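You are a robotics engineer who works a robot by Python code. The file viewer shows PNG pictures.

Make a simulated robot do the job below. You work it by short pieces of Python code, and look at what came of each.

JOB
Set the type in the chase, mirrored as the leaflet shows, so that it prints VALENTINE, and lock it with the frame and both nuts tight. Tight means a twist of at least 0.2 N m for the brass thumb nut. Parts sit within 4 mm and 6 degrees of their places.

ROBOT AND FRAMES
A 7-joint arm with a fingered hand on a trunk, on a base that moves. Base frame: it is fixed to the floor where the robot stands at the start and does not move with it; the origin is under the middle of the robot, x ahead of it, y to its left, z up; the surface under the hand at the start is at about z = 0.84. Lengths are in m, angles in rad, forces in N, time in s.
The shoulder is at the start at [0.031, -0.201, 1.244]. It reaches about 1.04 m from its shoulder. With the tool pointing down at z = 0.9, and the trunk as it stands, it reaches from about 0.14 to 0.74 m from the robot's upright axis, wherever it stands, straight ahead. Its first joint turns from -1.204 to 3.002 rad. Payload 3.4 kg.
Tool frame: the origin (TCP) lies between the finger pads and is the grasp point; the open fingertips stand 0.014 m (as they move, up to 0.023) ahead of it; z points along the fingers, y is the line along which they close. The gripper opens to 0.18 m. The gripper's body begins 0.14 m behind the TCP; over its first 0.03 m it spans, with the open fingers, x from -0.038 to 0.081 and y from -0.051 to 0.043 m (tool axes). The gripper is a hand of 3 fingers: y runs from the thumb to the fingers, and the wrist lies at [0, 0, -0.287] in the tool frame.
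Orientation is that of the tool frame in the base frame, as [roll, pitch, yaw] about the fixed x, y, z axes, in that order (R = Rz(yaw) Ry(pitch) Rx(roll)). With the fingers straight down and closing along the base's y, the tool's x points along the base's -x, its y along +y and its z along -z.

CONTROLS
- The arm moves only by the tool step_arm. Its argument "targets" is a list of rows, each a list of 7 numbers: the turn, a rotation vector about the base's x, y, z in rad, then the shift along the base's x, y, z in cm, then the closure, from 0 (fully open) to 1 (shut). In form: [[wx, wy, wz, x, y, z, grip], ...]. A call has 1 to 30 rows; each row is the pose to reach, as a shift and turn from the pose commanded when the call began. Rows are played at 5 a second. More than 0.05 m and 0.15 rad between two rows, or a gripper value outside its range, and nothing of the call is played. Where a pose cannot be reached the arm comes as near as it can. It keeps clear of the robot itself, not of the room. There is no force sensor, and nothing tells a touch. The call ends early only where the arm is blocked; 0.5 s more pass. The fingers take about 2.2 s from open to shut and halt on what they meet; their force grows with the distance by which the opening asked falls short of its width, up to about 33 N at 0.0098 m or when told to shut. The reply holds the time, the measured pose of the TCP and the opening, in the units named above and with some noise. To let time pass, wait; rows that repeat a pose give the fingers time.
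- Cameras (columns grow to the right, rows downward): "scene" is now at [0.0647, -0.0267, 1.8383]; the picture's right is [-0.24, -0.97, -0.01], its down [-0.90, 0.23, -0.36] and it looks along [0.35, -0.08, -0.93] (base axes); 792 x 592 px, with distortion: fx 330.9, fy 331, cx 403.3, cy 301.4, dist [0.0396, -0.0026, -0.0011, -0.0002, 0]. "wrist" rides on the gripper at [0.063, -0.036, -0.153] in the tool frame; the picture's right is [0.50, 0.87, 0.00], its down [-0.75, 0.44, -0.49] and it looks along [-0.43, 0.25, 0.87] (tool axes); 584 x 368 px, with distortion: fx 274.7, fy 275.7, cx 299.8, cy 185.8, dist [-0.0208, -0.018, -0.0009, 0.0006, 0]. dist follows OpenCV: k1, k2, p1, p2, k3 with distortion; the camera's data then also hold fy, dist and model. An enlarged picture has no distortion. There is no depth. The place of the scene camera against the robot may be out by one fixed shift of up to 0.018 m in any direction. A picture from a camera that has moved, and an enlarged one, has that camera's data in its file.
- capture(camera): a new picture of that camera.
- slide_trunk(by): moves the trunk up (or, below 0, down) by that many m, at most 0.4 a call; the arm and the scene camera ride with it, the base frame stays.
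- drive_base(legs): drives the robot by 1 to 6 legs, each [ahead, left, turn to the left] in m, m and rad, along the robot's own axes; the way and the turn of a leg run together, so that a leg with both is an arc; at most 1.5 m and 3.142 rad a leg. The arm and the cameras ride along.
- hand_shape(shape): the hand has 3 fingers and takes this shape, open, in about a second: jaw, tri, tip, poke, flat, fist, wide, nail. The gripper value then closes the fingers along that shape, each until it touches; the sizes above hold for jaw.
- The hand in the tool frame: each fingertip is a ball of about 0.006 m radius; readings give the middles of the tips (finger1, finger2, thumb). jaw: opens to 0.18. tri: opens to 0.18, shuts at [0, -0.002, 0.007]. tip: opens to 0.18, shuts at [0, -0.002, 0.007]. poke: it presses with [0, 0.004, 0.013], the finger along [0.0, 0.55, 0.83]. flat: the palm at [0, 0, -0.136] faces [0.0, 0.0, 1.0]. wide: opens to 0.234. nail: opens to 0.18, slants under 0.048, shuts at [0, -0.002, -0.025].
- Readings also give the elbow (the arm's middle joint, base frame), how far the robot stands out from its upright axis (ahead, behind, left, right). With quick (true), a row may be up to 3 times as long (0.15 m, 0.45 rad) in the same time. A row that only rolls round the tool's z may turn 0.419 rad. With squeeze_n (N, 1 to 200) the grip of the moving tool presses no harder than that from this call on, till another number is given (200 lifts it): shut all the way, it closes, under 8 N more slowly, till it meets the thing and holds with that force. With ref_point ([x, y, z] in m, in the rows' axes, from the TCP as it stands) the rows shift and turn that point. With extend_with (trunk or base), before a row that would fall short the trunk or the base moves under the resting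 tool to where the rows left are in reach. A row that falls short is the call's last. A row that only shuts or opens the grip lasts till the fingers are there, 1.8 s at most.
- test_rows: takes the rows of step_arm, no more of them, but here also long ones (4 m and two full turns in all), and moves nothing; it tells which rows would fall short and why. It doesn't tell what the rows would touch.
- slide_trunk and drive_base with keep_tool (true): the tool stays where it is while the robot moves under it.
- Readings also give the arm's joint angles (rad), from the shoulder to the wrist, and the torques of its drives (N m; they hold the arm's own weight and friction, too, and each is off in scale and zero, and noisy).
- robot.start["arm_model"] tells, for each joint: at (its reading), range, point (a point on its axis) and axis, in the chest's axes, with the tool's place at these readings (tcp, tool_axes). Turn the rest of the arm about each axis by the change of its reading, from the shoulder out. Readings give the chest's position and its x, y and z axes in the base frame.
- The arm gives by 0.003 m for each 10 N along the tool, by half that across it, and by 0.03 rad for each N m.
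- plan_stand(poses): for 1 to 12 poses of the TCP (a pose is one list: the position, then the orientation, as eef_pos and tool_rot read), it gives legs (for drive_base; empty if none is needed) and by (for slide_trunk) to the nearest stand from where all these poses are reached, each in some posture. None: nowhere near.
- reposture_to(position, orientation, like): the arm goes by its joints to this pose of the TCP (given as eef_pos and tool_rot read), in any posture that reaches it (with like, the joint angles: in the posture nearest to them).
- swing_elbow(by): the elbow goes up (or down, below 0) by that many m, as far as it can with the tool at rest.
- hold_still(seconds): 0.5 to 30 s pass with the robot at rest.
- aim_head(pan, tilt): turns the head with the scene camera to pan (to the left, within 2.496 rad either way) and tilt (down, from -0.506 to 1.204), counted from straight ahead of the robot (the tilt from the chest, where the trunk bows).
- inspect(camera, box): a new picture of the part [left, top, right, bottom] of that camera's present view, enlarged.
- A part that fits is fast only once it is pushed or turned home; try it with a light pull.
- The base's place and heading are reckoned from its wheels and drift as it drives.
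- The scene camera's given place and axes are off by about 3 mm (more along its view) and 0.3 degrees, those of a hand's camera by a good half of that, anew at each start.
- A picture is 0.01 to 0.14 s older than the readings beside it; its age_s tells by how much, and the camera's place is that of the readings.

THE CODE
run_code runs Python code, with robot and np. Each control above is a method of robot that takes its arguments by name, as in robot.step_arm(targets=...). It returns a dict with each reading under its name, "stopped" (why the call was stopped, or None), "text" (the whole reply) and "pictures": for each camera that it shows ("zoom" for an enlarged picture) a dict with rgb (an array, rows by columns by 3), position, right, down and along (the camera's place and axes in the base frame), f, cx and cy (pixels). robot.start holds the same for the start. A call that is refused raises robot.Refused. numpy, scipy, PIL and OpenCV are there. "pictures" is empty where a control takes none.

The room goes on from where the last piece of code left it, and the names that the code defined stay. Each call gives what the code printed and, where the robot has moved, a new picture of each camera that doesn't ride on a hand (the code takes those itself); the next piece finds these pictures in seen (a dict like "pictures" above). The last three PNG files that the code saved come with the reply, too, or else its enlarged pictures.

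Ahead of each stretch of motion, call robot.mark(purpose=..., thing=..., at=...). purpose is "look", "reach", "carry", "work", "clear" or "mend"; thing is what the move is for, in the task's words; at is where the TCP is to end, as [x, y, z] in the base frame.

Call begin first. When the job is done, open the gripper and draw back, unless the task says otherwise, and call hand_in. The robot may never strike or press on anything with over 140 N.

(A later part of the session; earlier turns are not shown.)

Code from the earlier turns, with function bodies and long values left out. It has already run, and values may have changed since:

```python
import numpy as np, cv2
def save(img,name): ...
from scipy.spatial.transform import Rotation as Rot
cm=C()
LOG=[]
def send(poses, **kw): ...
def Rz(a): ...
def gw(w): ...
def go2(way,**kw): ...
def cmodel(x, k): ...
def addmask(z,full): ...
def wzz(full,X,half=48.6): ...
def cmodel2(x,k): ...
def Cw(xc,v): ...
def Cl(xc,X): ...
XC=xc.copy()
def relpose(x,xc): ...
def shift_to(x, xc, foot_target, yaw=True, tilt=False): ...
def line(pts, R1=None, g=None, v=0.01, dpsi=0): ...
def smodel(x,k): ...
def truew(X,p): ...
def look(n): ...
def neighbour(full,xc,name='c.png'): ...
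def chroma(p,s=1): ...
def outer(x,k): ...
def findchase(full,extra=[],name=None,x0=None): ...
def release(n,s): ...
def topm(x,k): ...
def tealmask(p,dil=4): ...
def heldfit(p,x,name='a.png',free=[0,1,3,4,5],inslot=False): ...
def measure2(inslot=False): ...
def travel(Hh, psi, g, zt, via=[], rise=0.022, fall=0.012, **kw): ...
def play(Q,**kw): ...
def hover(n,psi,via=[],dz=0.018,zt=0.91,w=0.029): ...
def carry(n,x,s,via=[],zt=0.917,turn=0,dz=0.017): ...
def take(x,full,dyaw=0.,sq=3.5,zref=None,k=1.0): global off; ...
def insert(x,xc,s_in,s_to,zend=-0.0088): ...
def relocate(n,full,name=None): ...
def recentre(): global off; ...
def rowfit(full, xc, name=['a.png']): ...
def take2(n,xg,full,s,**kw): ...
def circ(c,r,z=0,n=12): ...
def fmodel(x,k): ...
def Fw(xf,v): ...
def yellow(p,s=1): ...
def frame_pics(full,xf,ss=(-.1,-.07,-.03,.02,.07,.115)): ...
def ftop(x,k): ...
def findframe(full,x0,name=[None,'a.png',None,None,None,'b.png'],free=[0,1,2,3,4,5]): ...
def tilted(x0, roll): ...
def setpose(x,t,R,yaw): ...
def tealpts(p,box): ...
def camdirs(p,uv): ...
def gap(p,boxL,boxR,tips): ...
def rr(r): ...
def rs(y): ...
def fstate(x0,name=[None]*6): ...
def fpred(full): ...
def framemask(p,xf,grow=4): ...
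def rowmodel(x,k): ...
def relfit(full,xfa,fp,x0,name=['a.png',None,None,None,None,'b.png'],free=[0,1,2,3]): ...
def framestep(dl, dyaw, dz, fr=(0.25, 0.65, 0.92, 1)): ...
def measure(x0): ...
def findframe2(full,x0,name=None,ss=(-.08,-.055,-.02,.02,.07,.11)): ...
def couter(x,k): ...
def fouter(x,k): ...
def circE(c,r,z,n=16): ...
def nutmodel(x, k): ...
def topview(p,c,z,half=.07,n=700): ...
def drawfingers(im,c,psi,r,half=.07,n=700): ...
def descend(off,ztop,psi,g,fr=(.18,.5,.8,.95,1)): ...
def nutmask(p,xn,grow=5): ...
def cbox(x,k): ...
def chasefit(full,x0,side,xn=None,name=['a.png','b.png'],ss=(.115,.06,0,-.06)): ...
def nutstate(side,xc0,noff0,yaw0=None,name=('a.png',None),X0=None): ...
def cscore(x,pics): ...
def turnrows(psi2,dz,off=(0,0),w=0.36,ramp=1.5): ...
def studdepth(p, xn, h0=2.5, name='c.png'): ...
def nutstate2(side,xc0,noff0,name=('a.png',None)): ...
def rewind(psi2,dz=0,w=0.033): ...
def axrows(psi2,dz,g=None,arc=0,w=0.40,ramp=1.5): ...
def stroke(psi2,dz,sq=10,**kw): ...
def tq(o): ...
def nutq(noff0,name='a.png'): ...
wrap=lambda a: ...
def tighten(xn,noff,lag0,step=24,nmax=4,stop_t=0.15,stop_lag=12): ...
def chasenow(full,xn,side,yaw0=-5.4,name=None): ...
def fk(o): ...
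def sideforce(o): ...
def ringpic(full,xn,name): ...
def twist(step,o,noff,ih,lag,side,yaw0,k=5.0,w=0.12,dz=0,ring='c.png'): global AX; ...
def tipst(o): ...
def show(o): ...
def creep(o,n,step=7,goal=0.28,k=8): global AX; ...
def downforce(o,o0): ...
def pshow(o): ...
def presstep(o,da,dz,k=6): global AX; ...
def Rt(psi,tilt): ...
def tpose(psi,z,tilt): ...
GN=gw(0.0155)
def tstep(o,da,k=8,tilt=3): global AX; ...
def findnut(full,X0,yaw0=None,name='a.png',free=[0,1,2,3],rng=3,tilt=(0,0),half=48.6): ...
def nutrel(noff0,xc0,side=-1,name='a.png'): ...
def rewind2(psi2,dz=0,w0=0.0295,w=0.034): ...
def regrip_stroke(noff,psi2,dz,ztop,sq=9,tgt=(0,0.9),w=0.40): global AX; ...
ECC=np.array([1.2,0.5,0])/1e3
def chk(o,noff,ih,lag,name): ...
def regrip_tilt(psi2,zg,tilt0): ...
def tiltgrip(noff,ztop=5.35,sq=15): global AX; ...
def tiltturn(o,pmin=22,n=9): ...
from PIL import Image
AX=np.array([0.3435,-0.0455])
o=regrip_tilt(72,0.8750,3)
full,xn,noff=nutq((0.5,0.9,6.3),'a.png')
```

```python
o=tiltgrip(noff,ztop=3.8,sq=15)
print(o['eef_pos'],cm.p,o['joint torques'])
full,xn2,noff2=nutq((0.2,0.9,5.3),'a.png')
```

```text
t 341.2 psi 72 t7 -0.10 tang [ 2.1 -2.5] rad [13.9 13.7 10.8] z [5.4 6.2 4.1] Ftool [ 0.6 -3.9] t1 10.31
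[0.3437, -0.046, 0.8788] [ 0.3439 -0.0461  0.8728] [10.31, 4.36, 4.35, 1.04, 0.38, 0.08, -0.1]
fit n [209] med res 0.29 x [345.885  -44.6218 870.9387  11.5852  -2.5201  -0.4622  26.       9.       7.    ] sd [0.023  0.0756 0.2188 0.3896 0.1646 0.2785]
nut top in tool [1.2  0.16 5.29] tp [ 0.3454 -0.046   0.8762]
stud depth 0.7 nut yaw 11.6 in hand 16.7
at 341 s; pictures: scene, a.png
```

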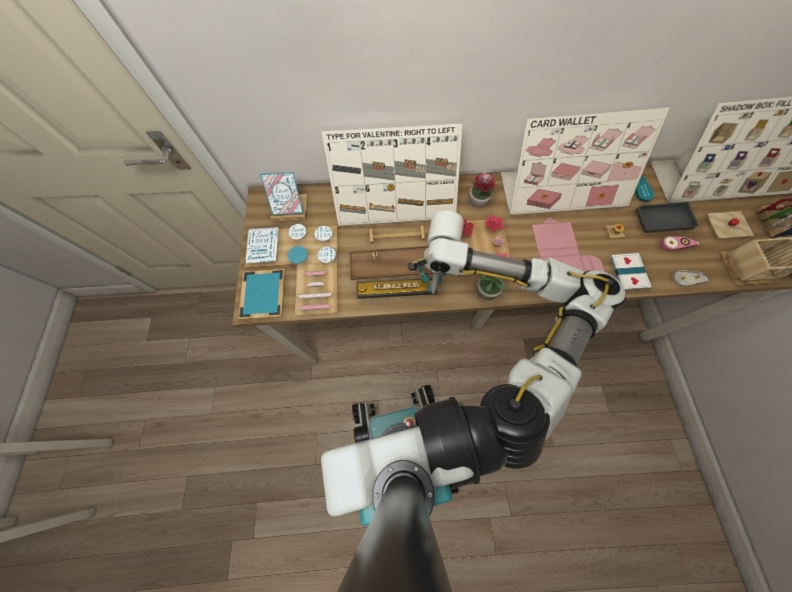

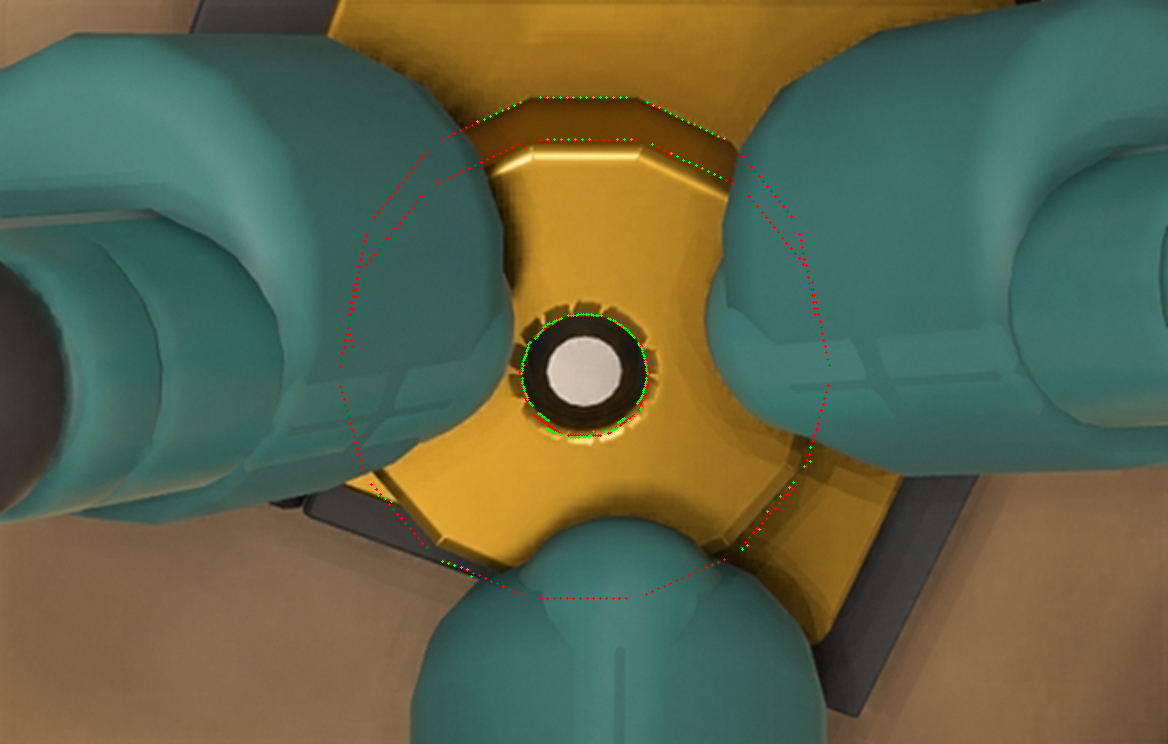

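```python
for i,o_ in enumerate(LOG):
    if o_['time_s']<150: continue
    s,r,z=tipst(o_)
    R_=Rot.from_euler('xyz',o_['tool_rot']).as_matrix()
    tilt=np.degrees(np.arccos(-R_[2,2]))
    print(i,o_['time_s'],o_['shape'],np.round(np.array(o_['eef_pos'])*1e3,1),'yaw %.0f tilt %.1f'%(np.degrees(o_['tool_rot'][2]),tilt),'w %.1f'%(o_['width']*1e3),'r',r.round(1),'z',z.round(1),'s',s.round(1),'t1 %.1f t7 %.2f'%(o_['joint torques'][0],o_['joint torques'][6]))
```

```text
4.9 jaw [363.3 162.  875.6] yaw -116 tilt 0.3 w 21.0 r [18.2 14.3 15.1] z [7.1 6.8 5.5] s [-2.5 -3.1] t1 19.5 t7 0.05
97 216.4 jaw [361.7 160.7 876.2] yaw -132 tilt 0.7 w 20.7 r [18.5 14.9 15.1] z [6.5 6.8 5.5] s [-2.2 -0.2] t1 19.3 t7 0.05
98 218.0 jaw [361.3 159.4 875.7] yaw -154 tilt 0.4 w 20.5 r [18.2 14.2 12.7] z [6.8 6.2 6.2] s [-0.5 -0.8] t1 20.6 t7 0.03
99 219.7 jaw [363.2 158.1 875.6] yaw -176 tilt 0.3 w 20.4 r [17.8 14.2 12.8] z [7.5 6.2 7.1] s [-0.6 -0.8] t1 19.2 t7 0.04
100 221.3 jaw [359.  157.3 874.2] yaw 162 tilt 0.2 w 20.4 r [17.8 14.2 13.9] z [7.5 6.2 7.3] s [-0.6 -0.8] t1 19.2 t7 0.05
101 223.0 jaw [357.  157.1 875. ] yaw 140 tilt 0.3 w 20.2 r [17.8 14.2 12.5] z [7.5 6.2 5.9] s [-0.6 -0.8] t1 19.1 t7 0.03
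102 224.6 jaw [357.  158.  875.5] yaw 118 tilt 0.3 w 20.4 r [18.3 14.2 12.6] z [7.1 6.2 7.3] s [-0.5 -0.8] t1 20.4 t7 0.03
103 226.1 jaw [355.3 158.9 875.5] yaw 96 tilt 0.3 w 21.0 r [18.5 14.2 12.9] z [7.  6.2 5.8] s [-2.1 -2.4] t1 20.9 t7 0.11
104 227.5 jaw [353.9 159.1 875.3] yaw 74 tilt 0.1 w 20.5 r [18.1 14.5 12.9] z [6.8 6.5 5.8] s [ 0.  -1.3] t1 21.6 t7 0.05
105 229.0 jaw [353.7 160.2 875. ] yaw 52 tilt 0.2 w 20.6 r [18.1 14.5 12.9] z [6.8 6.5 5.8] s [ 0.  -1.3] t1 21.4 t7 0.08
106 230.4 jaw [353.7 161.5 874.4] yaw 30 tilt 0.3 w 20.6 r [19.3 14.9 12.9] z [7.2 6.9 5.8] s [-2.7 -2.6] t1 19.8 t7 0.12
107 232.1 jaw [354.  161.4 874.8] yaw 10 tilt 0.1 w 20.7 r [19.5 13.1 12.9] z [7.2 6.1 5.8] s [-1.8 -1.5] t1 19.5 t7 0.16
108 235.9 jaw [358.1 160.4 875.2] yaw -146 tilt 0.4 w 37.3 r [24.4 24.4 23.9] z [6.7 6.8 7.2] s [0.1 0.2] t1 20.3 t7 -0.07
109 237.4 jaw [357.7 159.9 875.5] yaw -146 tilt 0.5 w 22.6 r [16.1 15.4 14.6] z [6.5 7.3 6.1] s [ 0.9 -0.1] t1 20.6 t7 -0.10
110 238.9 jaw [358.7 160.2 874.4] yaw -166 tilt 0.5 w 22.6 r [16.9 13.6 14.6] z [7.7 5.5 6.1] s [-3.2 -4.8] t1 19.6 t7 0.16
111 240.3 jaw [358.3 161.8 874.1] yaw 174 tilt 0.4 w 23.4 r [15.1 14.6 16.4] z [6.5 6.4 5.8] s [ 1.4 -1.4] t1 19.7 t7 0.16
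112 241.8 jaw [356.9 157.9 874.8] yaw 154 tilt 0.4 w 21.0 r [15.  -0.7 13.4] z [ 6.2 -0.2  5.9] s [ 2.6 14.4] t1 21.5 t7 0.05
113 244.2 jaw [373.5 160.7 894.1] yaw 154 tilt 0.4 w 32.9 r [23.2 22.9 22.7] z [7.8 6.9 7.1] s [0.2 0.5] t1 20.9 t7 -0.07
114 247.6 jaw [376.1 158.9 876.4] yaw -98 tilt 0.3 w 33.1 r [22.3 22.9 22.7] z [7.  6.9 7.1] s [0.5 0.5] t1 20.3 t7 -0.10
115 249.4 jaw [375.3 159.  876. ] yaw -98 tilt 0.4 w 22.8 r [18.3 16.5 16.1] z [7.1 7.1 6.4] s [1. 0.] t1 20.1 t7 -0.04
116 250.3 jaw [375.4 159.5 875.8] yaw -105 tilt 0.4 w 23.0 r [16.9 14.9 15.6] z [5.6 7.2 5.7] s [ 0.1 -2.2] t1 21.8 t7 0.06
117 251.1 jaw [376.  159.8 874.6] yaw -112 tilt 0.2 w 23.0 r [17.3 13.5 15.6] z [6.  6.6 5.7] s [-2.1 -2.4] t1 21.2 t7 0.14
118 251.9 jaw [375.9 160.1 874.6] yaw -119 tilt 0.3 w 23.0 r [17.3 15.1 16.3] z [6.  6.3 5.8] s [-2.1 -3. ] t1 20.8 t7 0.23
119 252.7 jaw [375.3 156.6 875.7] yaw -126 tilt 0.4 w 13.0 r [-0.2  0.4  2.8] z [1.  0.3 3.1] s [ 6.3 12.3] t1 21.0 t7 0.03
120 256.8 jaw [378.9 172.5 892.7] yaw -126 tilt 0.6 w 33.9 r [22.6 22.5 22.8] z [7.2 7.5 7. ] s [-1.3  0.5] t1 22.0 t7 0.01
121 257.9 jaw [383.6 174.3 886.2] yaw -126 tilt 0.6 w 9.1 r [7.  6.3 7.4] z [4.1 6.3 5.5] s [-0.6  0.2] t1 21.5 t7 -0.02
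122 259.2 jaw [384.7 174.9 883.5] yaw -126 tilt 0.4 w 7.9 r [10.1  9.5  8.8] z [7.4 6.7 7.1] s [-0.1 -0.3] t1 16.4 t7 -0.07
123 259.9 jaw [385.1 174.8 883.5] yaw -126 tilt 0.4 w 7.3 r [10.1  9.5  8.8] z [7.4 6.7 7.1] s [-0.1 -0.3] t1 14.6 t7 -0.07
124 260.5 jaw [385.2 174.7 883.3] yaw -126 tilt 0.4 w 8.6 r [10.1  9.5  8.8] z [7.4 6.7 7.1] s [-0.1 -0.3] t1 12.1 t7 -0.09
125 261.3 jaw [386.  174.5 884. ] yaw -133 tilt 0.7 w 7.1 r [9.4 8.4 8.8] z [7.  7.  7.1] s [-1.4 -1.2] t1 10.0 t7 0.07
126 262.2 jaw [386.5 174.3 884.4] yaw -140 tilt 0.6 w 5.3 r [10.4  9.2 10.3] z [6.6 7.2 7.7] s [-2.6  0.7] t1 10.3 t7 0.06
127 263.2 jaw [387.7 174.  883.9] yaw -147 tilt 0.4 w 7.2 r [10.4 11.   9.4] z [6.8 6.9 7.1] s [-1.4  0.8] t1 11.0 t7 0.07
128 264.1 jaw [387.2 172.6 884.4] yaw -154 tilt 0.5 w 7.1 r [ 9.8 12.3 12.8] z [7.3 7.3 7.9] s [-0.9 -0.7] t1 11.8 t7 0.05
129 264.9 jaw [387.3 172.5 884.3] yaw -161 tilt 0.3 w 6.8 r [ 8.8 12.   9.7] z [6.6 7.8 8. ] s [-1.6 -2.2] t1 11.8 t7 0.11
130 266.3 jaw [383.2 175.4 888.2] yaw -161 tilt 0.4 w 32.8 r [23.4 22.6 22.8] z [7.7 6.7 8.6] s [0.7 0.1] t1 22.0 t7 0.01
131 268.3 jaw [385.3 175.4 874.5] yaw -117 tilt 2.6 w 33.2 r [22.9 22.6 22.8] z [7.4 6.7 8.6] s [-0.7  0.1] t1 21.5 t7 -0.07
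132 269.6 jaw [384.8 174.2 875. ] yaw -117 tilt 2.8 w 24.6 r [16.5 15.4 19.2] z [5.9 7.  7. ] s [1.2 0.2] t1 20.3 t7 0.03
133 270.4 jaw [384.9 174.9 874.6] yaw -125 tilt 2.6 w 23.2 r [17.8 14.2 15.3] z [5.3 7.5 6.2] s [-2.1 -1.5] t1 20.1 t7 0.07
134 271.2 jaw [386.2 175.8 874.5] yaw -132 tilt 2.5 w 23.2 r [17.7 14.6 15.3] z [5.7 6.1 6.2] s [-2.9 -2.7] t1 20.2 t7 0.16
135 272.1 jaw [386.3 175.8 874.8] yaw -137 tilt 2.6 w 23.1 r [18.7 12.8 15.3] z [6.4 6.5 6.2] s [-4.7 -2.7] t1 19.7 t7 0.23
136 272.9 jaw [386.6 175.7 874.9] yaw -141 tilt 2.6 w 23.1 r [18.7 13.2 15.3] z [6.4 5.8 6.2] s [-4.7 -3.1] t1 20.0 t7 0.34
137 274.3 jaw [385.9 174.3 873.9] yaw -141 tilt 2.6 w 32.6 r [24.6 18.6 19.3] z [6.6 7.5 6.5] s [-3.4 -1.8] t1 20.6 t7 -0.01
138 279.5 jaw [ 392.7 -405.8  878.7] yaw -108 tilt 0.3 w 34.2 r [23.8 23.5 22.7] z [6.9 7.1 6.7] s [-0.9 -0.5] t1 15.3 t7 -0.03
139 280.8 jaw [ 397.2 -408.9  855. ] yaw -108 tilt 0.3 w 34.2 r [23.1 23.5 22.7] z [7.4 7.1 6.7] s [-0.4 -0.5] t1 13.7 t7 -0.06
140 281.8 jaw [ 397.5 -409.1  855. ] yaw -108 tilt 0.1 w 20.9 r [17.5 17.7 14.1] z [7.2 6.7 7.3] s [-0.1 -0.4] t1 13.5 t7 -0.10
141 285.9 jaw [343.6 -39.4 890.3] yaw -44 tilt 0.3 w 21.4 r [17.5 17.  14.9] z [7.2 6.6 6.2] s [-0.1 -0.2] t1 17.4 t7 0.02
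142 288.0 jaw [346.3 -42.8 883.2] yaw -44 tilt 0.3 w 22.0 r [16.7 17.6 14.9] z [7.4 7.3 6.2] s [ 1.2 -0.6] t1 16.0 t7 -0.05
143 288.9 jaw [346.1 -43.3 877.8] yaw -44 tilt 0.3 w 22.0 r [16.7 17.6 14.9] z [7.4 7.3 6.2] s [ 1.2 -0.6] t1 16.6 t7 0.02
144 293.1 jaw [346.3 -42.7 877.9] yaw -15 tilt 0.2 w 21.9 r [16.7 17.6 14.9] z [7.4 5.6 6.2] s [1.2 0.6] t1 15.2 t7 0.01
145 297.9 jaw [344.3 -44.4 876.8] yaw -40 tilt 0.5 w 35.2 r [23.4 23.4 23.9] z [7.2 6.6 7.2] s [ 0.1 -0.8] t1 16.3 t7 -0.08
146 303.0 jaw [343.7 -45.1 876.6] yaw -12 tilt 0.1 w 26.2 r [17.4 16.3 17.2] z [6.8 5.5 6.4] s [-0.5  0.2] t1 17.3 t7 -0.03
147 307.3 jaw [344.2 -43.7 878. ] yaw -38 tilt 0.5 w 33.2 r [21.9 23.5 22.5] z [7.4 7.2 7.1] s [-1.  -0.2] t1 16.2 t7 -0.07
148 312.2 jaw [342.5 -44.7 875.9] yaw -12 tilt 0.1 w 23.1 r [16.4 15.3 16.6] z [7.1 7.4 7. ] s [ 0.2 -0.1] t1 15.0 t7 0.03
149 316.8 jaw [343.8 -44.  876.4] yaw -38 tilt 0.6 w 35.1 r [23.4 22.6 22.7] z [7.7 6.5 8. ] s [0.3 0.4] t1 17.1 t7 -0.07
150 321.7 jaw [341.6 -46.9 875.8] yaw -12 tilt 0.2 w 26.7 r [12.  11.6 17.6] z [4.6 5.4 5.9] s [ 8.  -3.9] t1 15.6 t7 0.08
151 325.3 jaw [345.2 -43.8 876.4] yaw -120 tilt 0.5 w 34.0 r [23.8 22.2 22.4] z [7.4 6.8 6.6] s [0.8 0.1] t1 15.9 t7 0.00
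152 328.7 jaw [345.8 -46.4 874.7] yaw 160 tilt 0.5 w 19.7 r [14.7 11.7 12.5] z [5.6 5.2 5.5] s [-1.5 -6.8] t1 14.8 t7 0.11
153 332.6 jaw [342.9 -48.1 876.3] yaw 78 tilt 2.9 w 34.5 r [23.  22.7 23.8] z [6.9 7.  7.8] s [ 0.4 -0.5] t1 15.0 t7 -0.08
154 334.1 jaw [342.7 -47.4 874.5] yaw 78 tilt 2.9 w 19.8 r [14.4 12.6 12. ] z [6.1 6.3 6. ] s [1.  2.4] t1 14.1 t7 -0.07
155 334.9 jaw [342.  -46.8 876.3] yaw 70 tilt 3.0 w 19.8 r [14.5 12.3 12. ] z [5.9 5.7 6. ] s [-0.3  1. ] t1 14.7 t7 0.04
156 335.8 jaw [340.3 -49.  875.3] yaw 62 tilt 3.0 w 19.9 r [15.2 13.  12. ] z [7.1 6.3 6. ] s [-2.2 -1.6] t1 15.8 t7 0.20
157 336.6 jaw [340.  -48.5 875.6] yaw 58 tilt 2.9 w 19.3 r [15.5 11.1 10.8] z [6.7 5.2 4.7] s [0.5 2. ] t1 15.9 t7 0.04
158 337.5 jaw [341.3 -47.8 876. ] yaw 49 tilt 2.6 w 19.4 r [16.3 10.1 10.8] z [6.6 4.4 4.7] s [-1.7  0.5] t1 14.5 t7 0.12
159 339.6 jaw [343.2 -47.9 876.1] yaw 72 tilt 2.9 w 35.1 r [23.7 23.7 24.1] z [6.8 6.8 6.7] s [0.7 0. ] t1 15.7 t7 -0.08
160 341.2 jaw [343.7 -46.  878.8] yaw 72 tilt 3.0 w 22.9 r [13.9 13.7 10.8] z [5.4 6.2 4.1] s [ 2.1 -2.5] t1 10.3 t7 -0.10
at 341 s; pictures: none, as the robot has not moved
```

```python
def pstep(o,da,dz=0,k=12,tilt=3):
    global AX
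    AX=AX-sideforce(o)/k/1e3;a=cm.psi-da
    o=send([tpose(a,cm.p[2]+dz/1e3,tilt)+(cm.g,)]);cm.psi=a;show(o);print('   z',o['eef_pos'],o['width']);return o
o=pstep(o,7,-2)
for i in range(3):
    t=o['joint torques'][6]
    if t>0.3: break
    o=pstep(o,8 if t<0.2 else 5)
z_=robot.inspect(camera='wrist',box=[255,120,355,190])['pictures']['zoom']
Image.fromarray(z_['rgb']).resize((1168,int(1168*z_['rgb'].shape[0]/z_['rgb'].shape[1]))).save('a.png')
```

```text
t 342.0 psi 65 t7 0.14 tang [ 0.9 -4.5] rad [14.  12.4 12.2] z [7.2 6.2 3.7] Ftool [ 2.5 -3.1] t1 8.45
   z [0.3442, -0.0464, 0.8791] 0.0229
t 342.7 psi 57 t7 0.25 tang [-2.1 -4.7] rad [14.6 10.2 12.2] z [6.9 5.5 3.7] Ftool [ 5.5 -2.2] t1 9.16
   z [0.3426, -0.0482, 0.8789] 0.0227
t 343.4 psi 52 t7 0.27 tang [-2.1 -4.7] rad [14.6 10.2 12.2] z [6.9 5.5 3.7] Ftool [ 4.8 -2.7] t1 8.33
   z [0.3422, -0.0483, 0.8789] 0.0227
t 344.0 psi 47 t7 0.28 tang [-2.1 -4.7] rad [14.6 10.2 12.2] z [6.9 5.5 3.7] Ftool [ 4.1 -2.8] t1 8.2
   z [0.3421, -0.0482, 0.8791] 0.0226
at 344 s; pictures: scene, a.png
```

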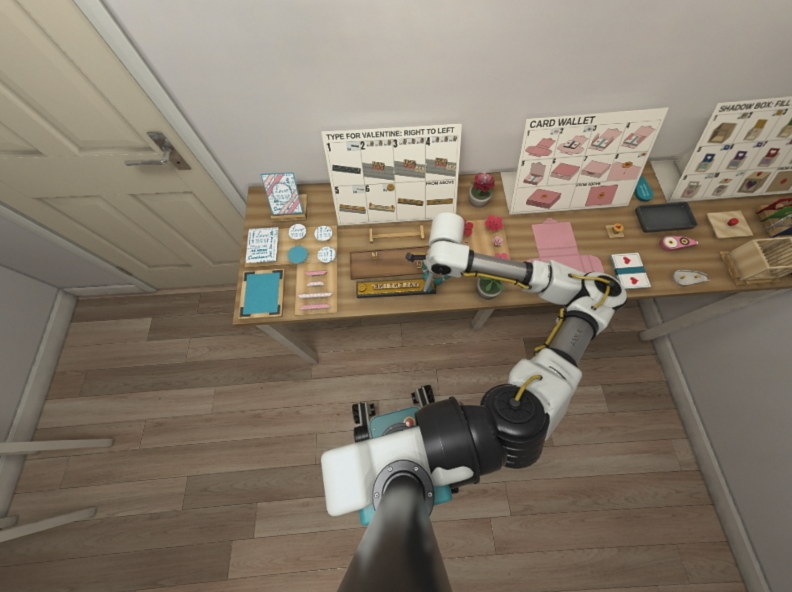

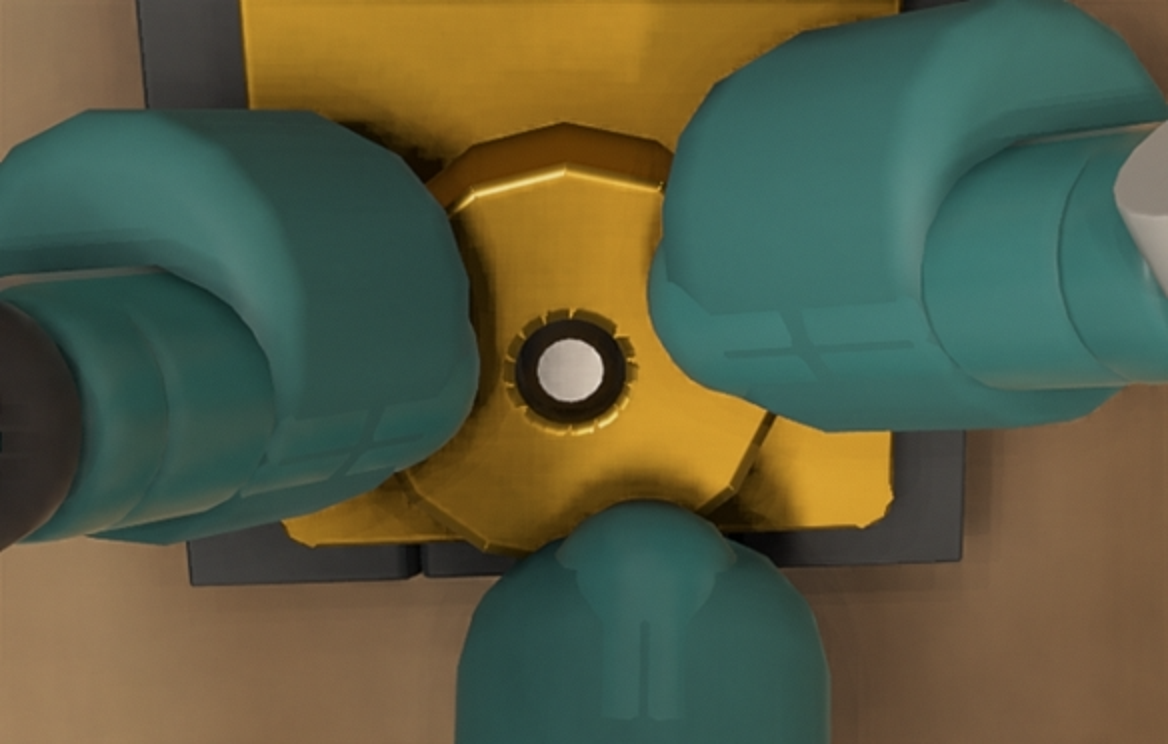

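```python
def zz(name=None):
    z=robot.inspect(camera='wrist',box=[255,120,355,190])['pictures']['zoom']
    im=Image.fromarray(z['rgb']).resize((1000,int(1000*z['rgb'].shape[0]/z['rgb'].shape[1])))
    if name: im.save(name)
    return z,im
zA,imA=zz()
o=pstep(o,5,-1.5)
zB,imB=zz()
W=Image.new('RGB',(1000,imA.size[1]*2));W.paste(imA,(0,0));W.paste(imB,(0,imA.size[1]));W.save('a.png')
```

```text
t 345.0 psi 42 t7 0.26 tang [-2.8 -4.7] rad [15.4 10.2 12.2] z [7.3 5.5 3.7] Ftool [ 3.2 -2.3] t1 8.5
   z [0.3418, -0.0481, 0.8791] 0.0228
at 345 s; pictures: scene, a.png
```

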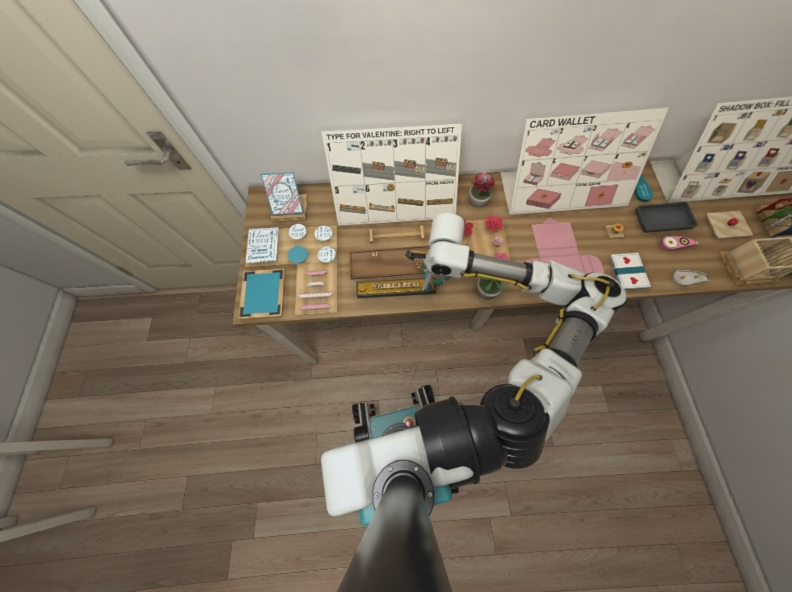

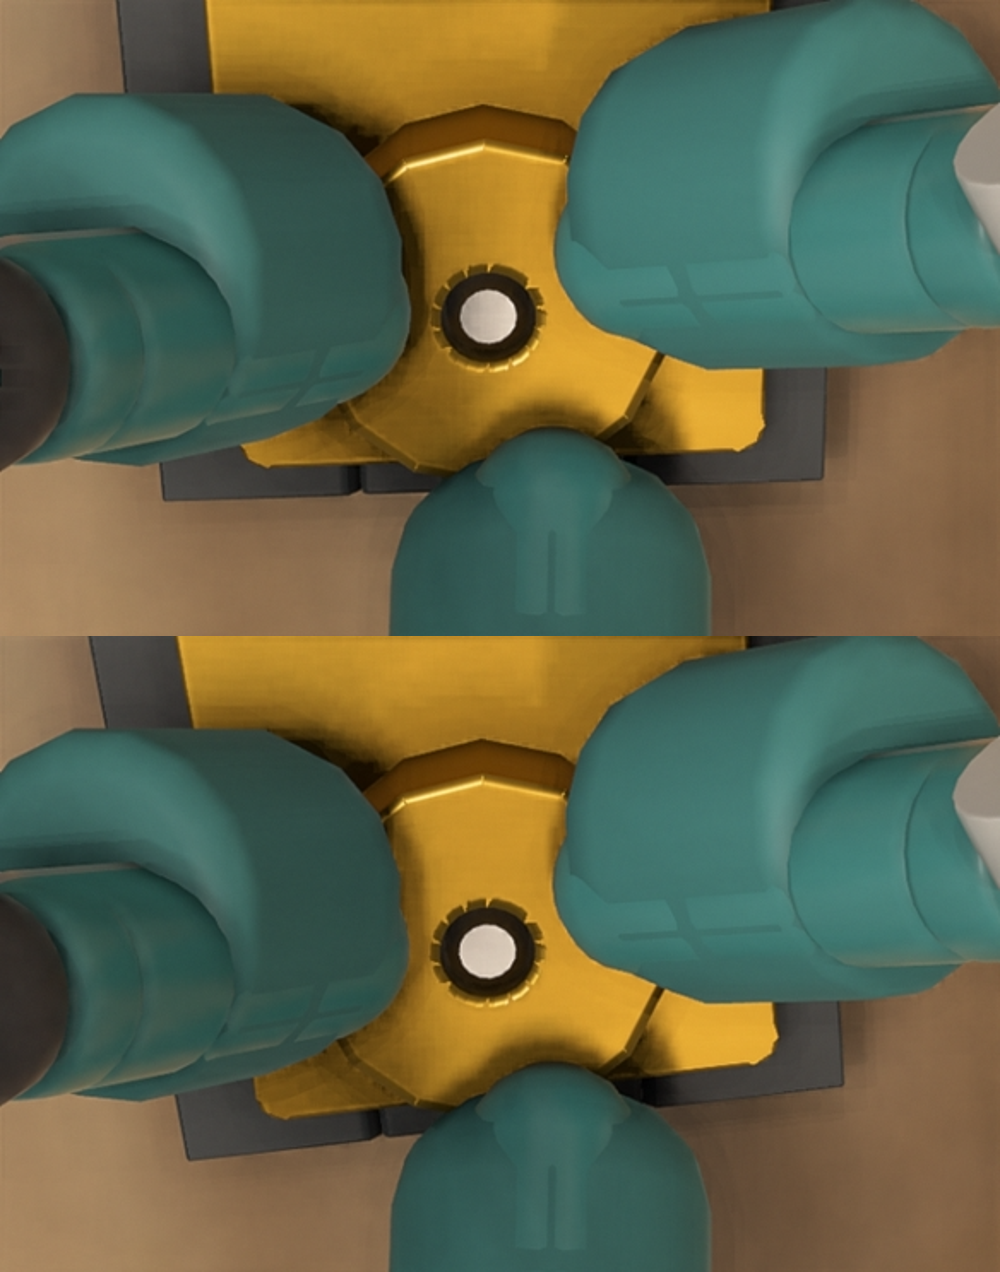

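```python
ims=[imB]
for i in range(6):
    t=o['joint torques'][6]
    if t>=0.35 or cm.psi<-4: break
    o=pstep(o,8 if t<0.3 else 4)
    s,r,z=tipst(o)
    ims.append(zz()[1])
    if abs(s).max()>7 or o['joint torques'][6]<0.12: break
W=Image.new('RGB',(1200,382*((len(ims)+1)//2)))
for i,im in enumerate(ims): W.paste(im.resize((600,382)),(600*(i%2),382*(i//2)))
W.save('a.png')
```

```text
t 345.8 psi 34 t7 0.31 tang [-3.5 -4.7] rad [15.8 10.2 12.2] z [6.7 5.5 3.7] Ftool [ 4.  -1.7] t1 8.17
   z [0.3418, -0.048, 0.879] 0.0229
t 346.5 psi 30 t7 0.31 tang [-3.5 -6.2] rad [15.8  9.4 12.2] z [6.7 5.  3.7] Ftool [ 2.7 -1.5] t1 7.89
   z [0.3414, -0.0479, 0.879] 0.0229
t 347.2 psi 26 t7 0.32 tang [-3.5 -6.2] rad [15.8  9.4 12.2] z [6.7 5.  3.7] Ftool [ 2.7 -1.7] t1 8.07
   z [0.3401, -0.047, 0.8787] 0.0229
t 347.9 psi 22 t7 0.32 tang [-3.5 -6.2] rad [15.8  9.4 12.2] z [6.7 5.  3.7] Ftool [ 2.3 -0.7] t1 8.81
   z [0.3399, -0.0469, 0.8786] 0.0229
t 348.5 psi 18 t7 0.31 tang [-3.5 -6.7] rad [15.8 10.6 12.2] z [6.7 5.3 3.7] Ftool [ 3.2 -2.4] t1 8.14
   z [0.3403, -0.0477, 0.878] 0.0229
t 349.2 psi 14 t7 0.34 tang [-4.3 -6.5] rad [16.7  8.9 12.2] z [7.4 4.8 3.7] Ftool [ 3.7 -1.5] t1 8.59
   z [0.3399, -0.0476, 0.878] 0.0229
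at 349 s; pictures: scene, a.png
```

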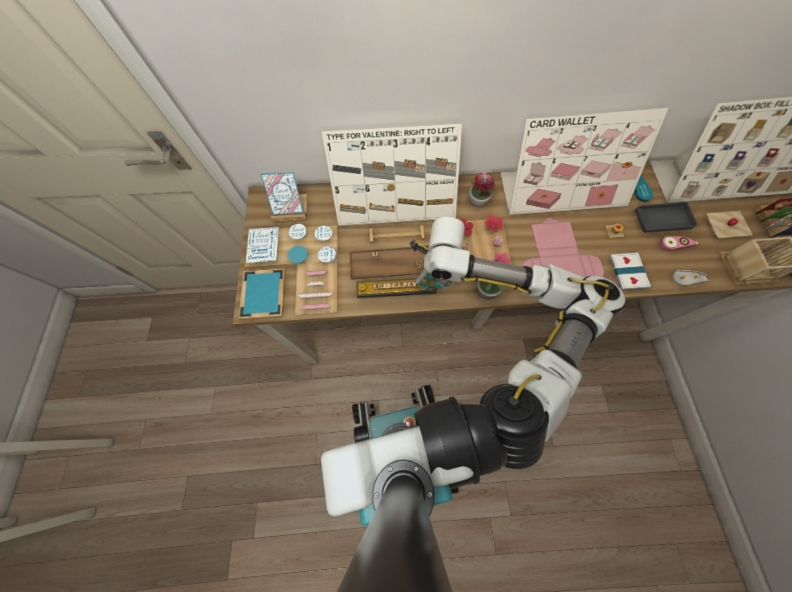

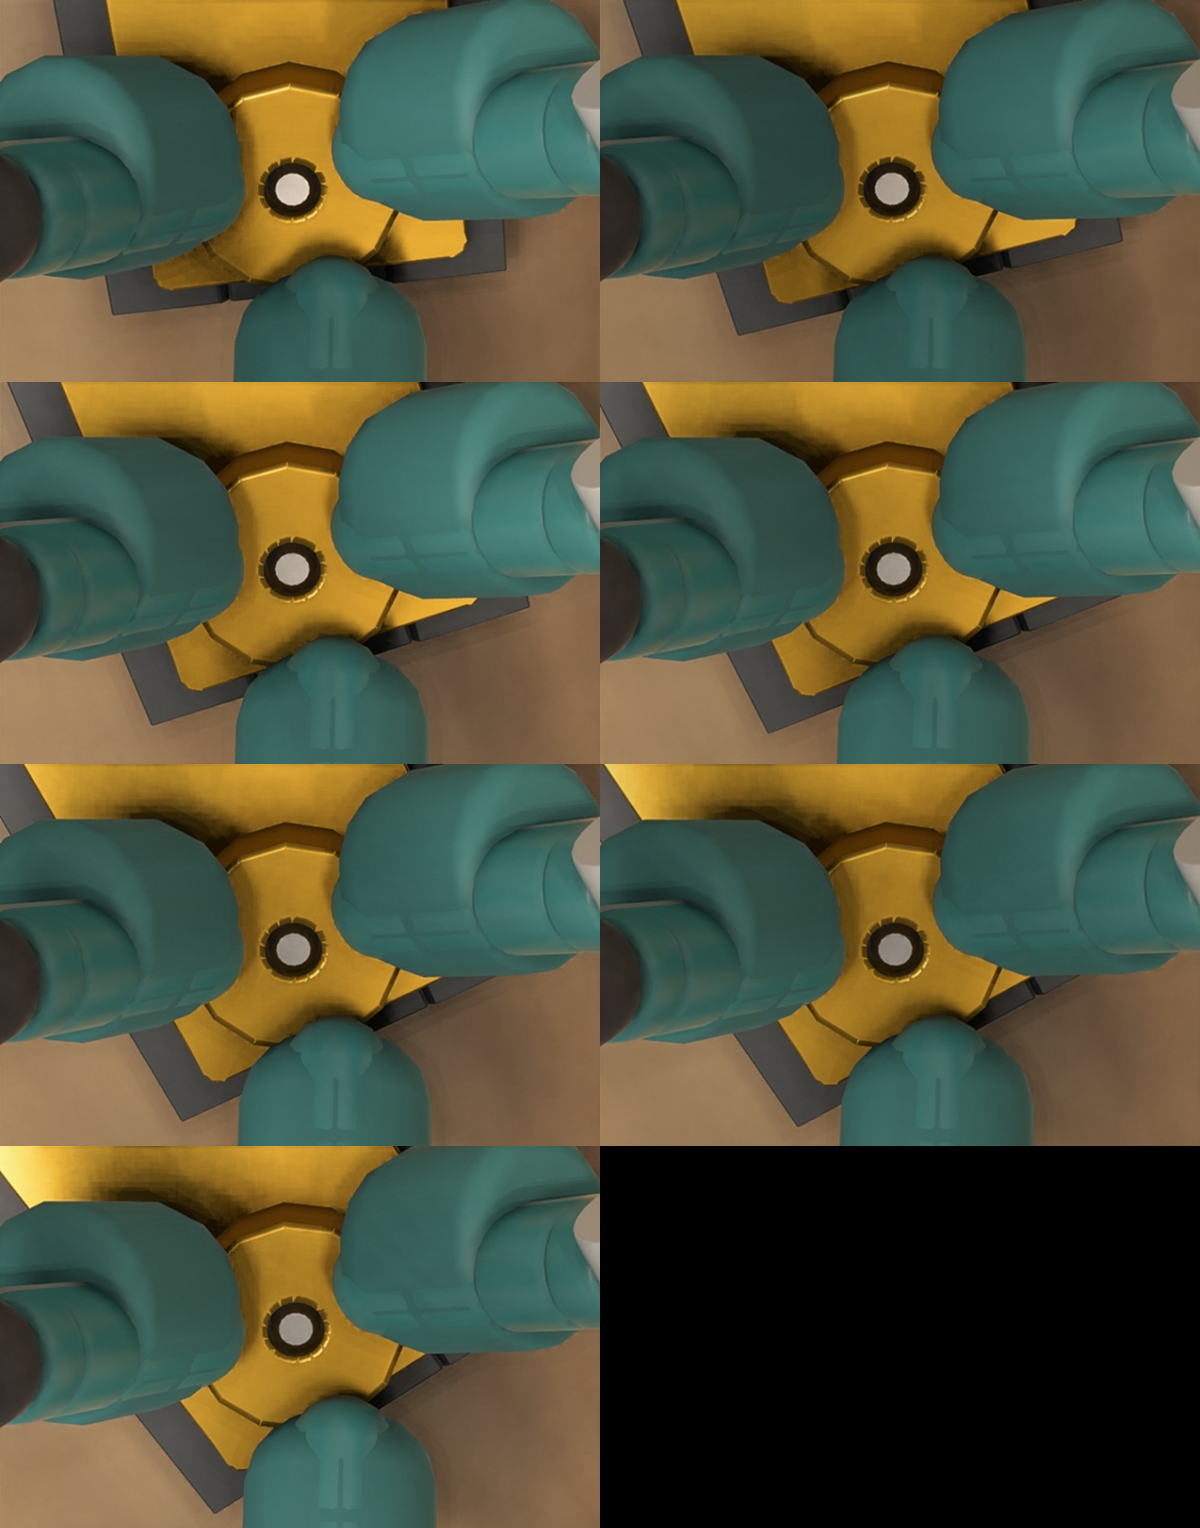

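```python
ims=[ims[-1]]
for i in range(4):
    t=o['joint torques'][6]
    if t>=0.48 or cm.psi<-8: break
    o=pstep(o,6,-1.0 if i<2 else 0)
    s,r,z=tipst(o)
    ims.append(zz()[1])
    if abs(s).max()>9 or o['joint torques'][6]<0.2: break
W=Image.new('RGB',(1200,382*((len(ims)+1)//2)))
for i,im in enumerate(ims): W.paste(im.resize((600,382)),(600*(i%2),382*(i//2)))
W.save('a.png')
```

```text
t 350.0 psi 8 t7 0.34 tang [-4.3 -6.5] rad [16.7  8.9 12.2] z [7.4 4.8 3.7] Ftool [ 3.3 -1.2] t1 7.88
   z [0.34, -0.046, 0.8786] 0.0229
t 350.8 psi 2 t7 0.35 tang [-5.  -8.2] rad [18.3  8.3 12.2] z [7.2 6.  3.7] Ftool [3.3 0.2] t1 7.04
   z [0.3383, -0.0463, 0.8793] 0.0231
t 351.6 psi -4 t7 0.37 tang [-7.6 -8.5] rad [19.   7.5 12.2] z [6.9 4.1 3.7] Ftool [5.6 0.5] t1 9.03
   z [0.3379, -0.0463, 0.8781] 0.0232
t 352.3 psi -10 t7 0.37 tang [-8.5 -9. ] rad [18.2  5.4 12.2] z [6.9 4.1 3.7] Ftool [5.8 0.4] t1 9.16
   z [0.3369, -0.0447, 0.879] 0.0236
at 352 s; pictures: scene, a.png
```

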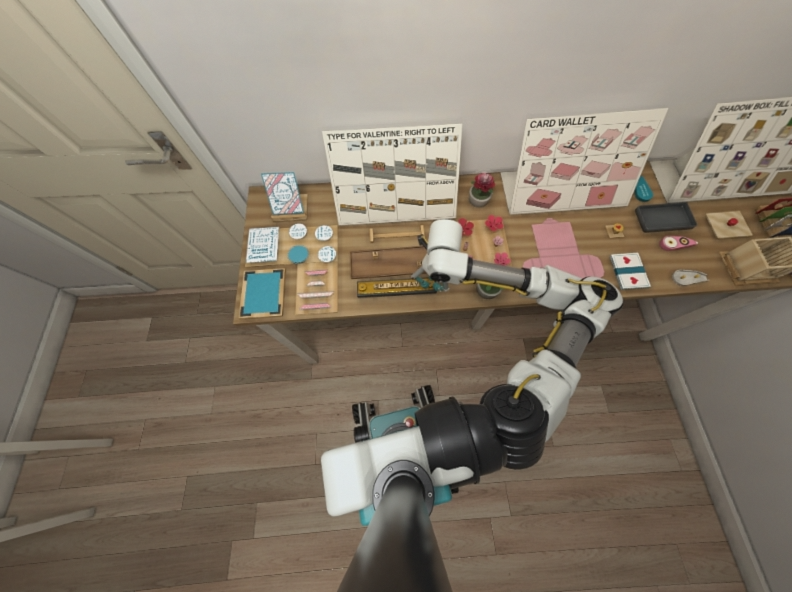

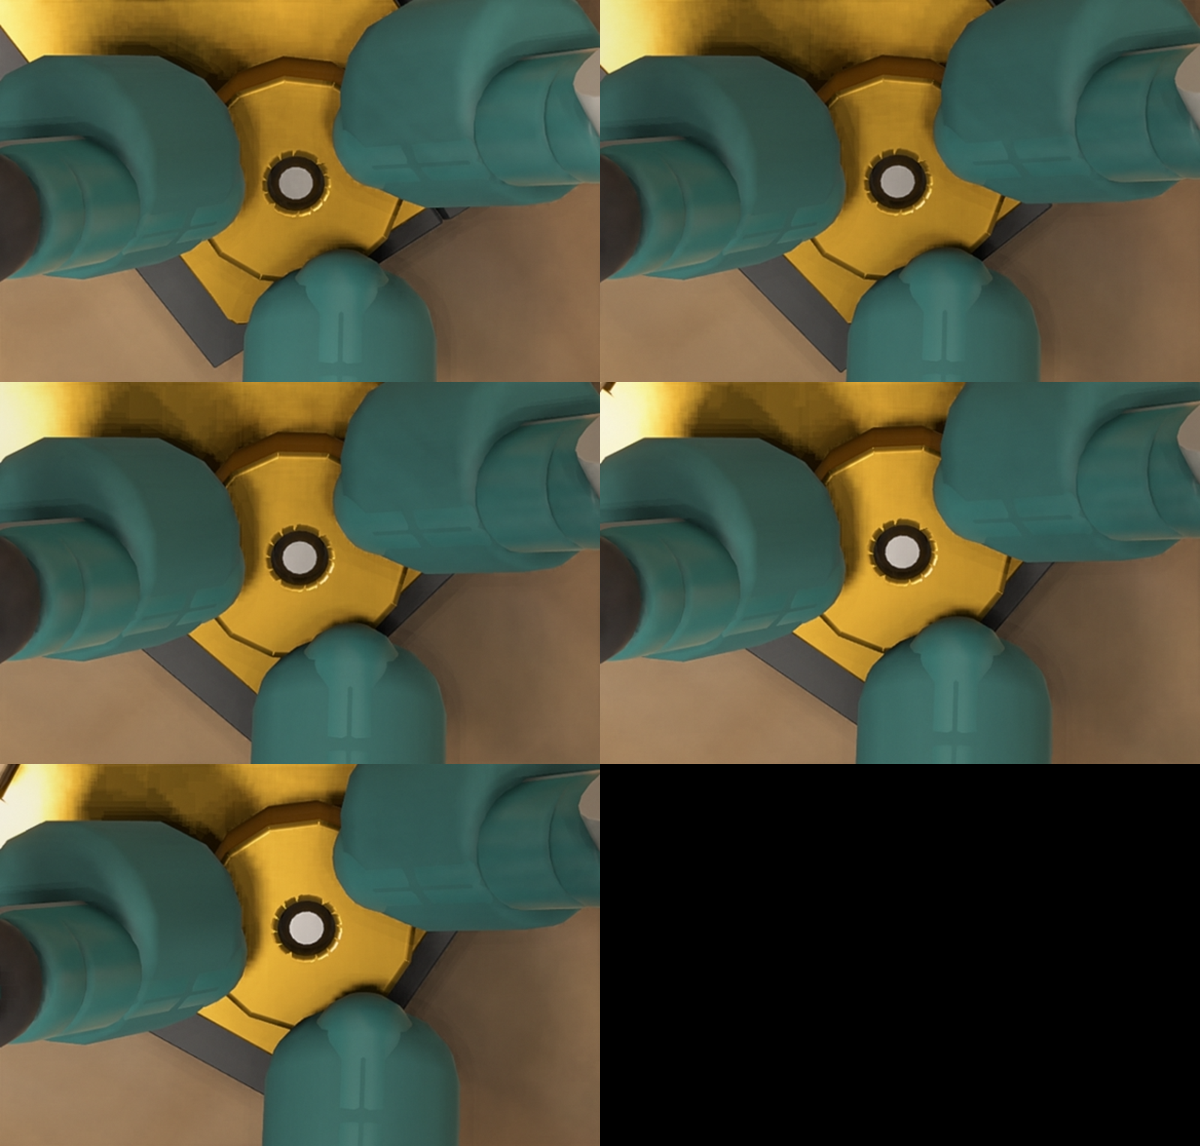

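```python
def nutang(z):
    # nut yaw and frame direction are read off the picture; return the picture
    return z
ims=[zz()[1]]
for dz in (4,3):
    o=pstep(o,0,dz)
    ims.append(zz()[1])
W=Image.new('RGB',(1500,560))
for i,im in enumerate(ims): W.paste(im.crop((260,20,760,580)),(500*i,0))
W.save('a.png')
```

```text
t 352.7 psi -10 t7 0.39 tang [-8.5 -9. ] rad [18.2  5.4 12.2] z [6.9 4.1 3.7] Ftool [6.1 1.7] t1 11.53
   z [0.3368, -0.0448, 0.8791] 0.0233
t 353.2 psi -10 t7 0.31 tang [-8.5 -9.1] rad [18.2  6.2 12.2] z [6.9 3.6 3.7] Ftool [5.3 2.3] t1 13.64
   z [0.337, -0.045, 0.8793] 0.0228
at 353 s; pictures: scene, a.png
```

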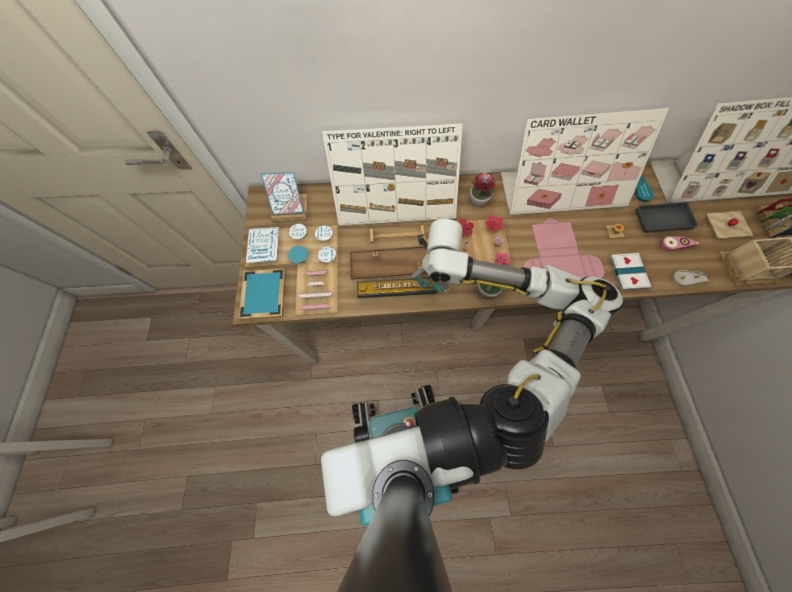

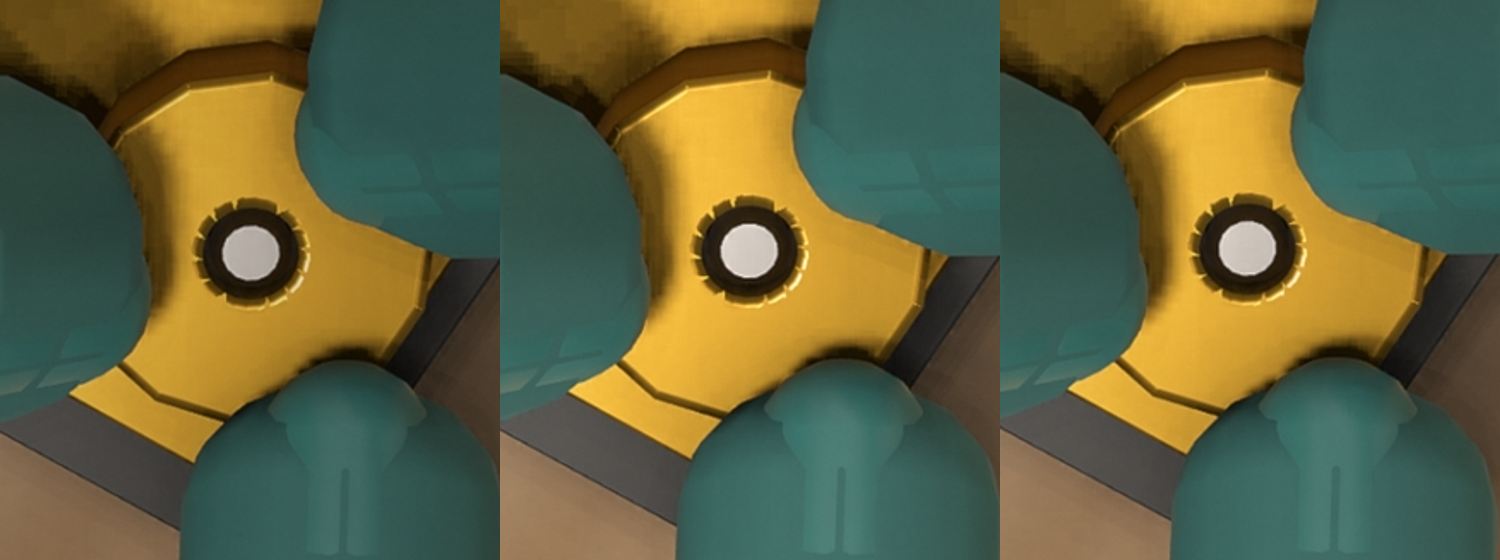

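```python
robot.mark(purpose='clear',thing='second thumb nut',at=[0.340,-0.045,0.882])
p1,R1=tpose(cm.psi,0.878,3);p2,R2=tpose(cm.psi,0.881,1.5)
o=send([(p1,R1,gw(0.030)),(p2,R2,gw(0.036))]);show(o);print(o['eef_pos'])
full,xn,noff=nutq((2,0.9,12),'a.png')
```

```text
t 354.2 psi -10 t7 0.03 tang [-0.1 -0.1] rad [25.5 25.6 25.6] z [6.7 6.8 7.3] Ftool [-0.2  0.3] t1 16.13
[0.3406, -0.0471, 0.88]
fit n [399] med res 0.14 x [345.1801 -46.3862 866.9687  -9.4464  -0.1554  -0.0529  26.       9.       7.    ] sd [0.0184 0.0097 0.0545 0.1617 0.0974 0.0699]
nut top in tool [ 4.36 -2.63 11.77] tp [ 0.3402 -0.0483  0.8786]
stud depth 0.15 nut yaw 16.3 in hand 0.6
at 354 s; pictures: scene, a.png
```

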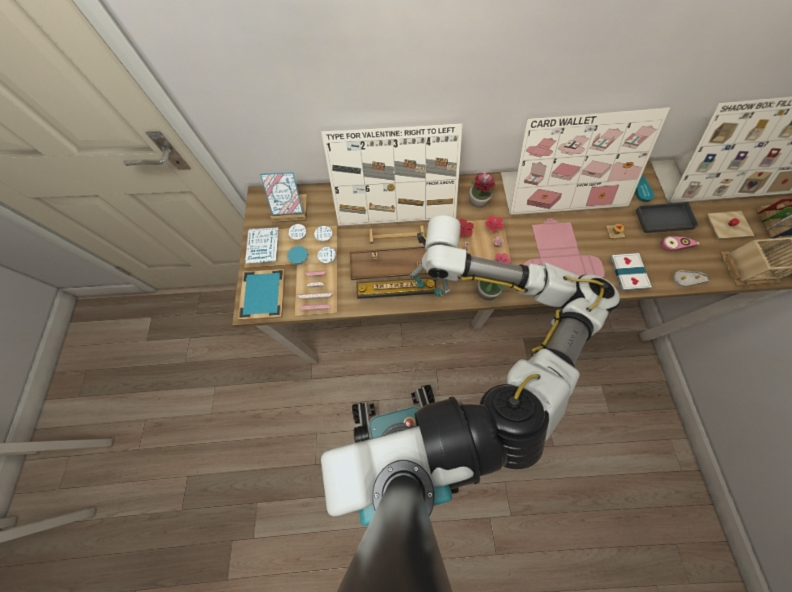

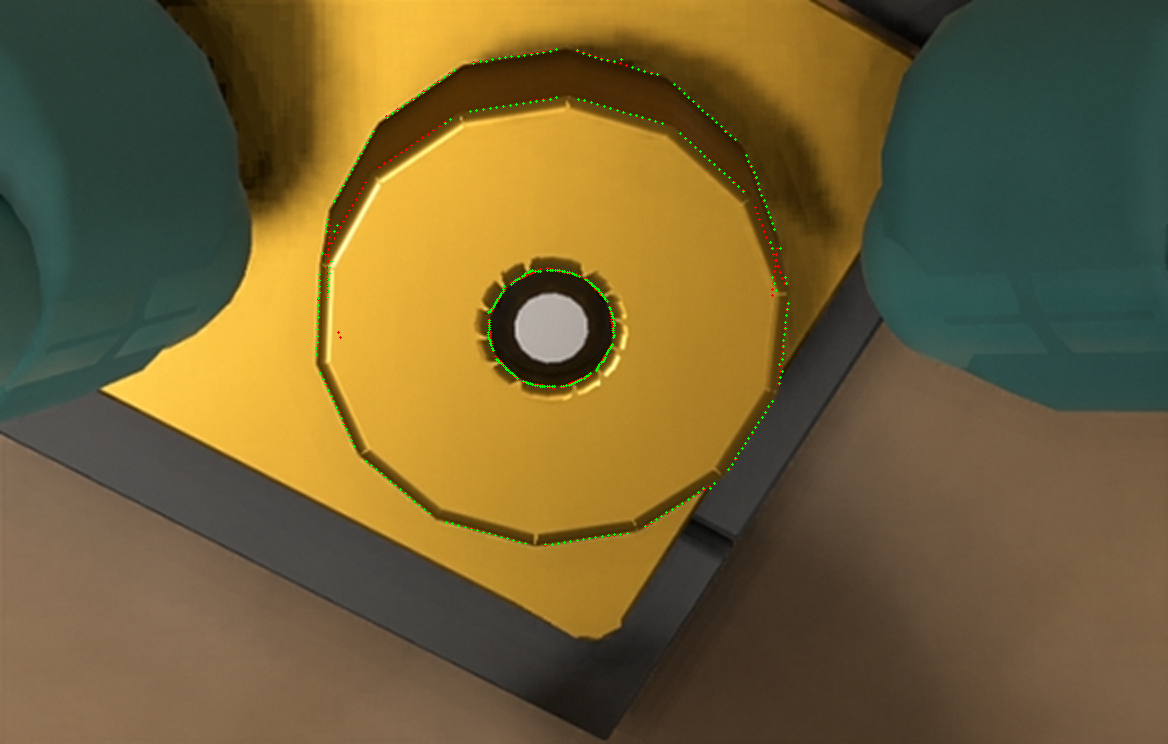

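```python
f=robot.capture(camera='wrist')['pictures']['wrist']
Image.fromarray(f['rgb']).resize((1168,736),Image.BICUBIC).save('a.png')
z=robot.inspect(camera='wrist',box=[150,0,350,140])['pictures']['zoom']
Image.fromarray(z['rgb']).resize((1200,840),Image.BICUBIC).save('b.png')
z=robot.inspect(camera='scene',box=[335,255,455,315])['pictures']['zoom']
Image.fromarray(z['rgb']).resize((1400,700),Image.BICUBIC).save('c.png')
print(XC)
```

```text
[350.4     51.5    857.2     -5.42     0.       0.     257.1703  51.1698 144.6181  20.2434   1.4263]
at 354 s; pictures: a.png, b.png, c.png
```

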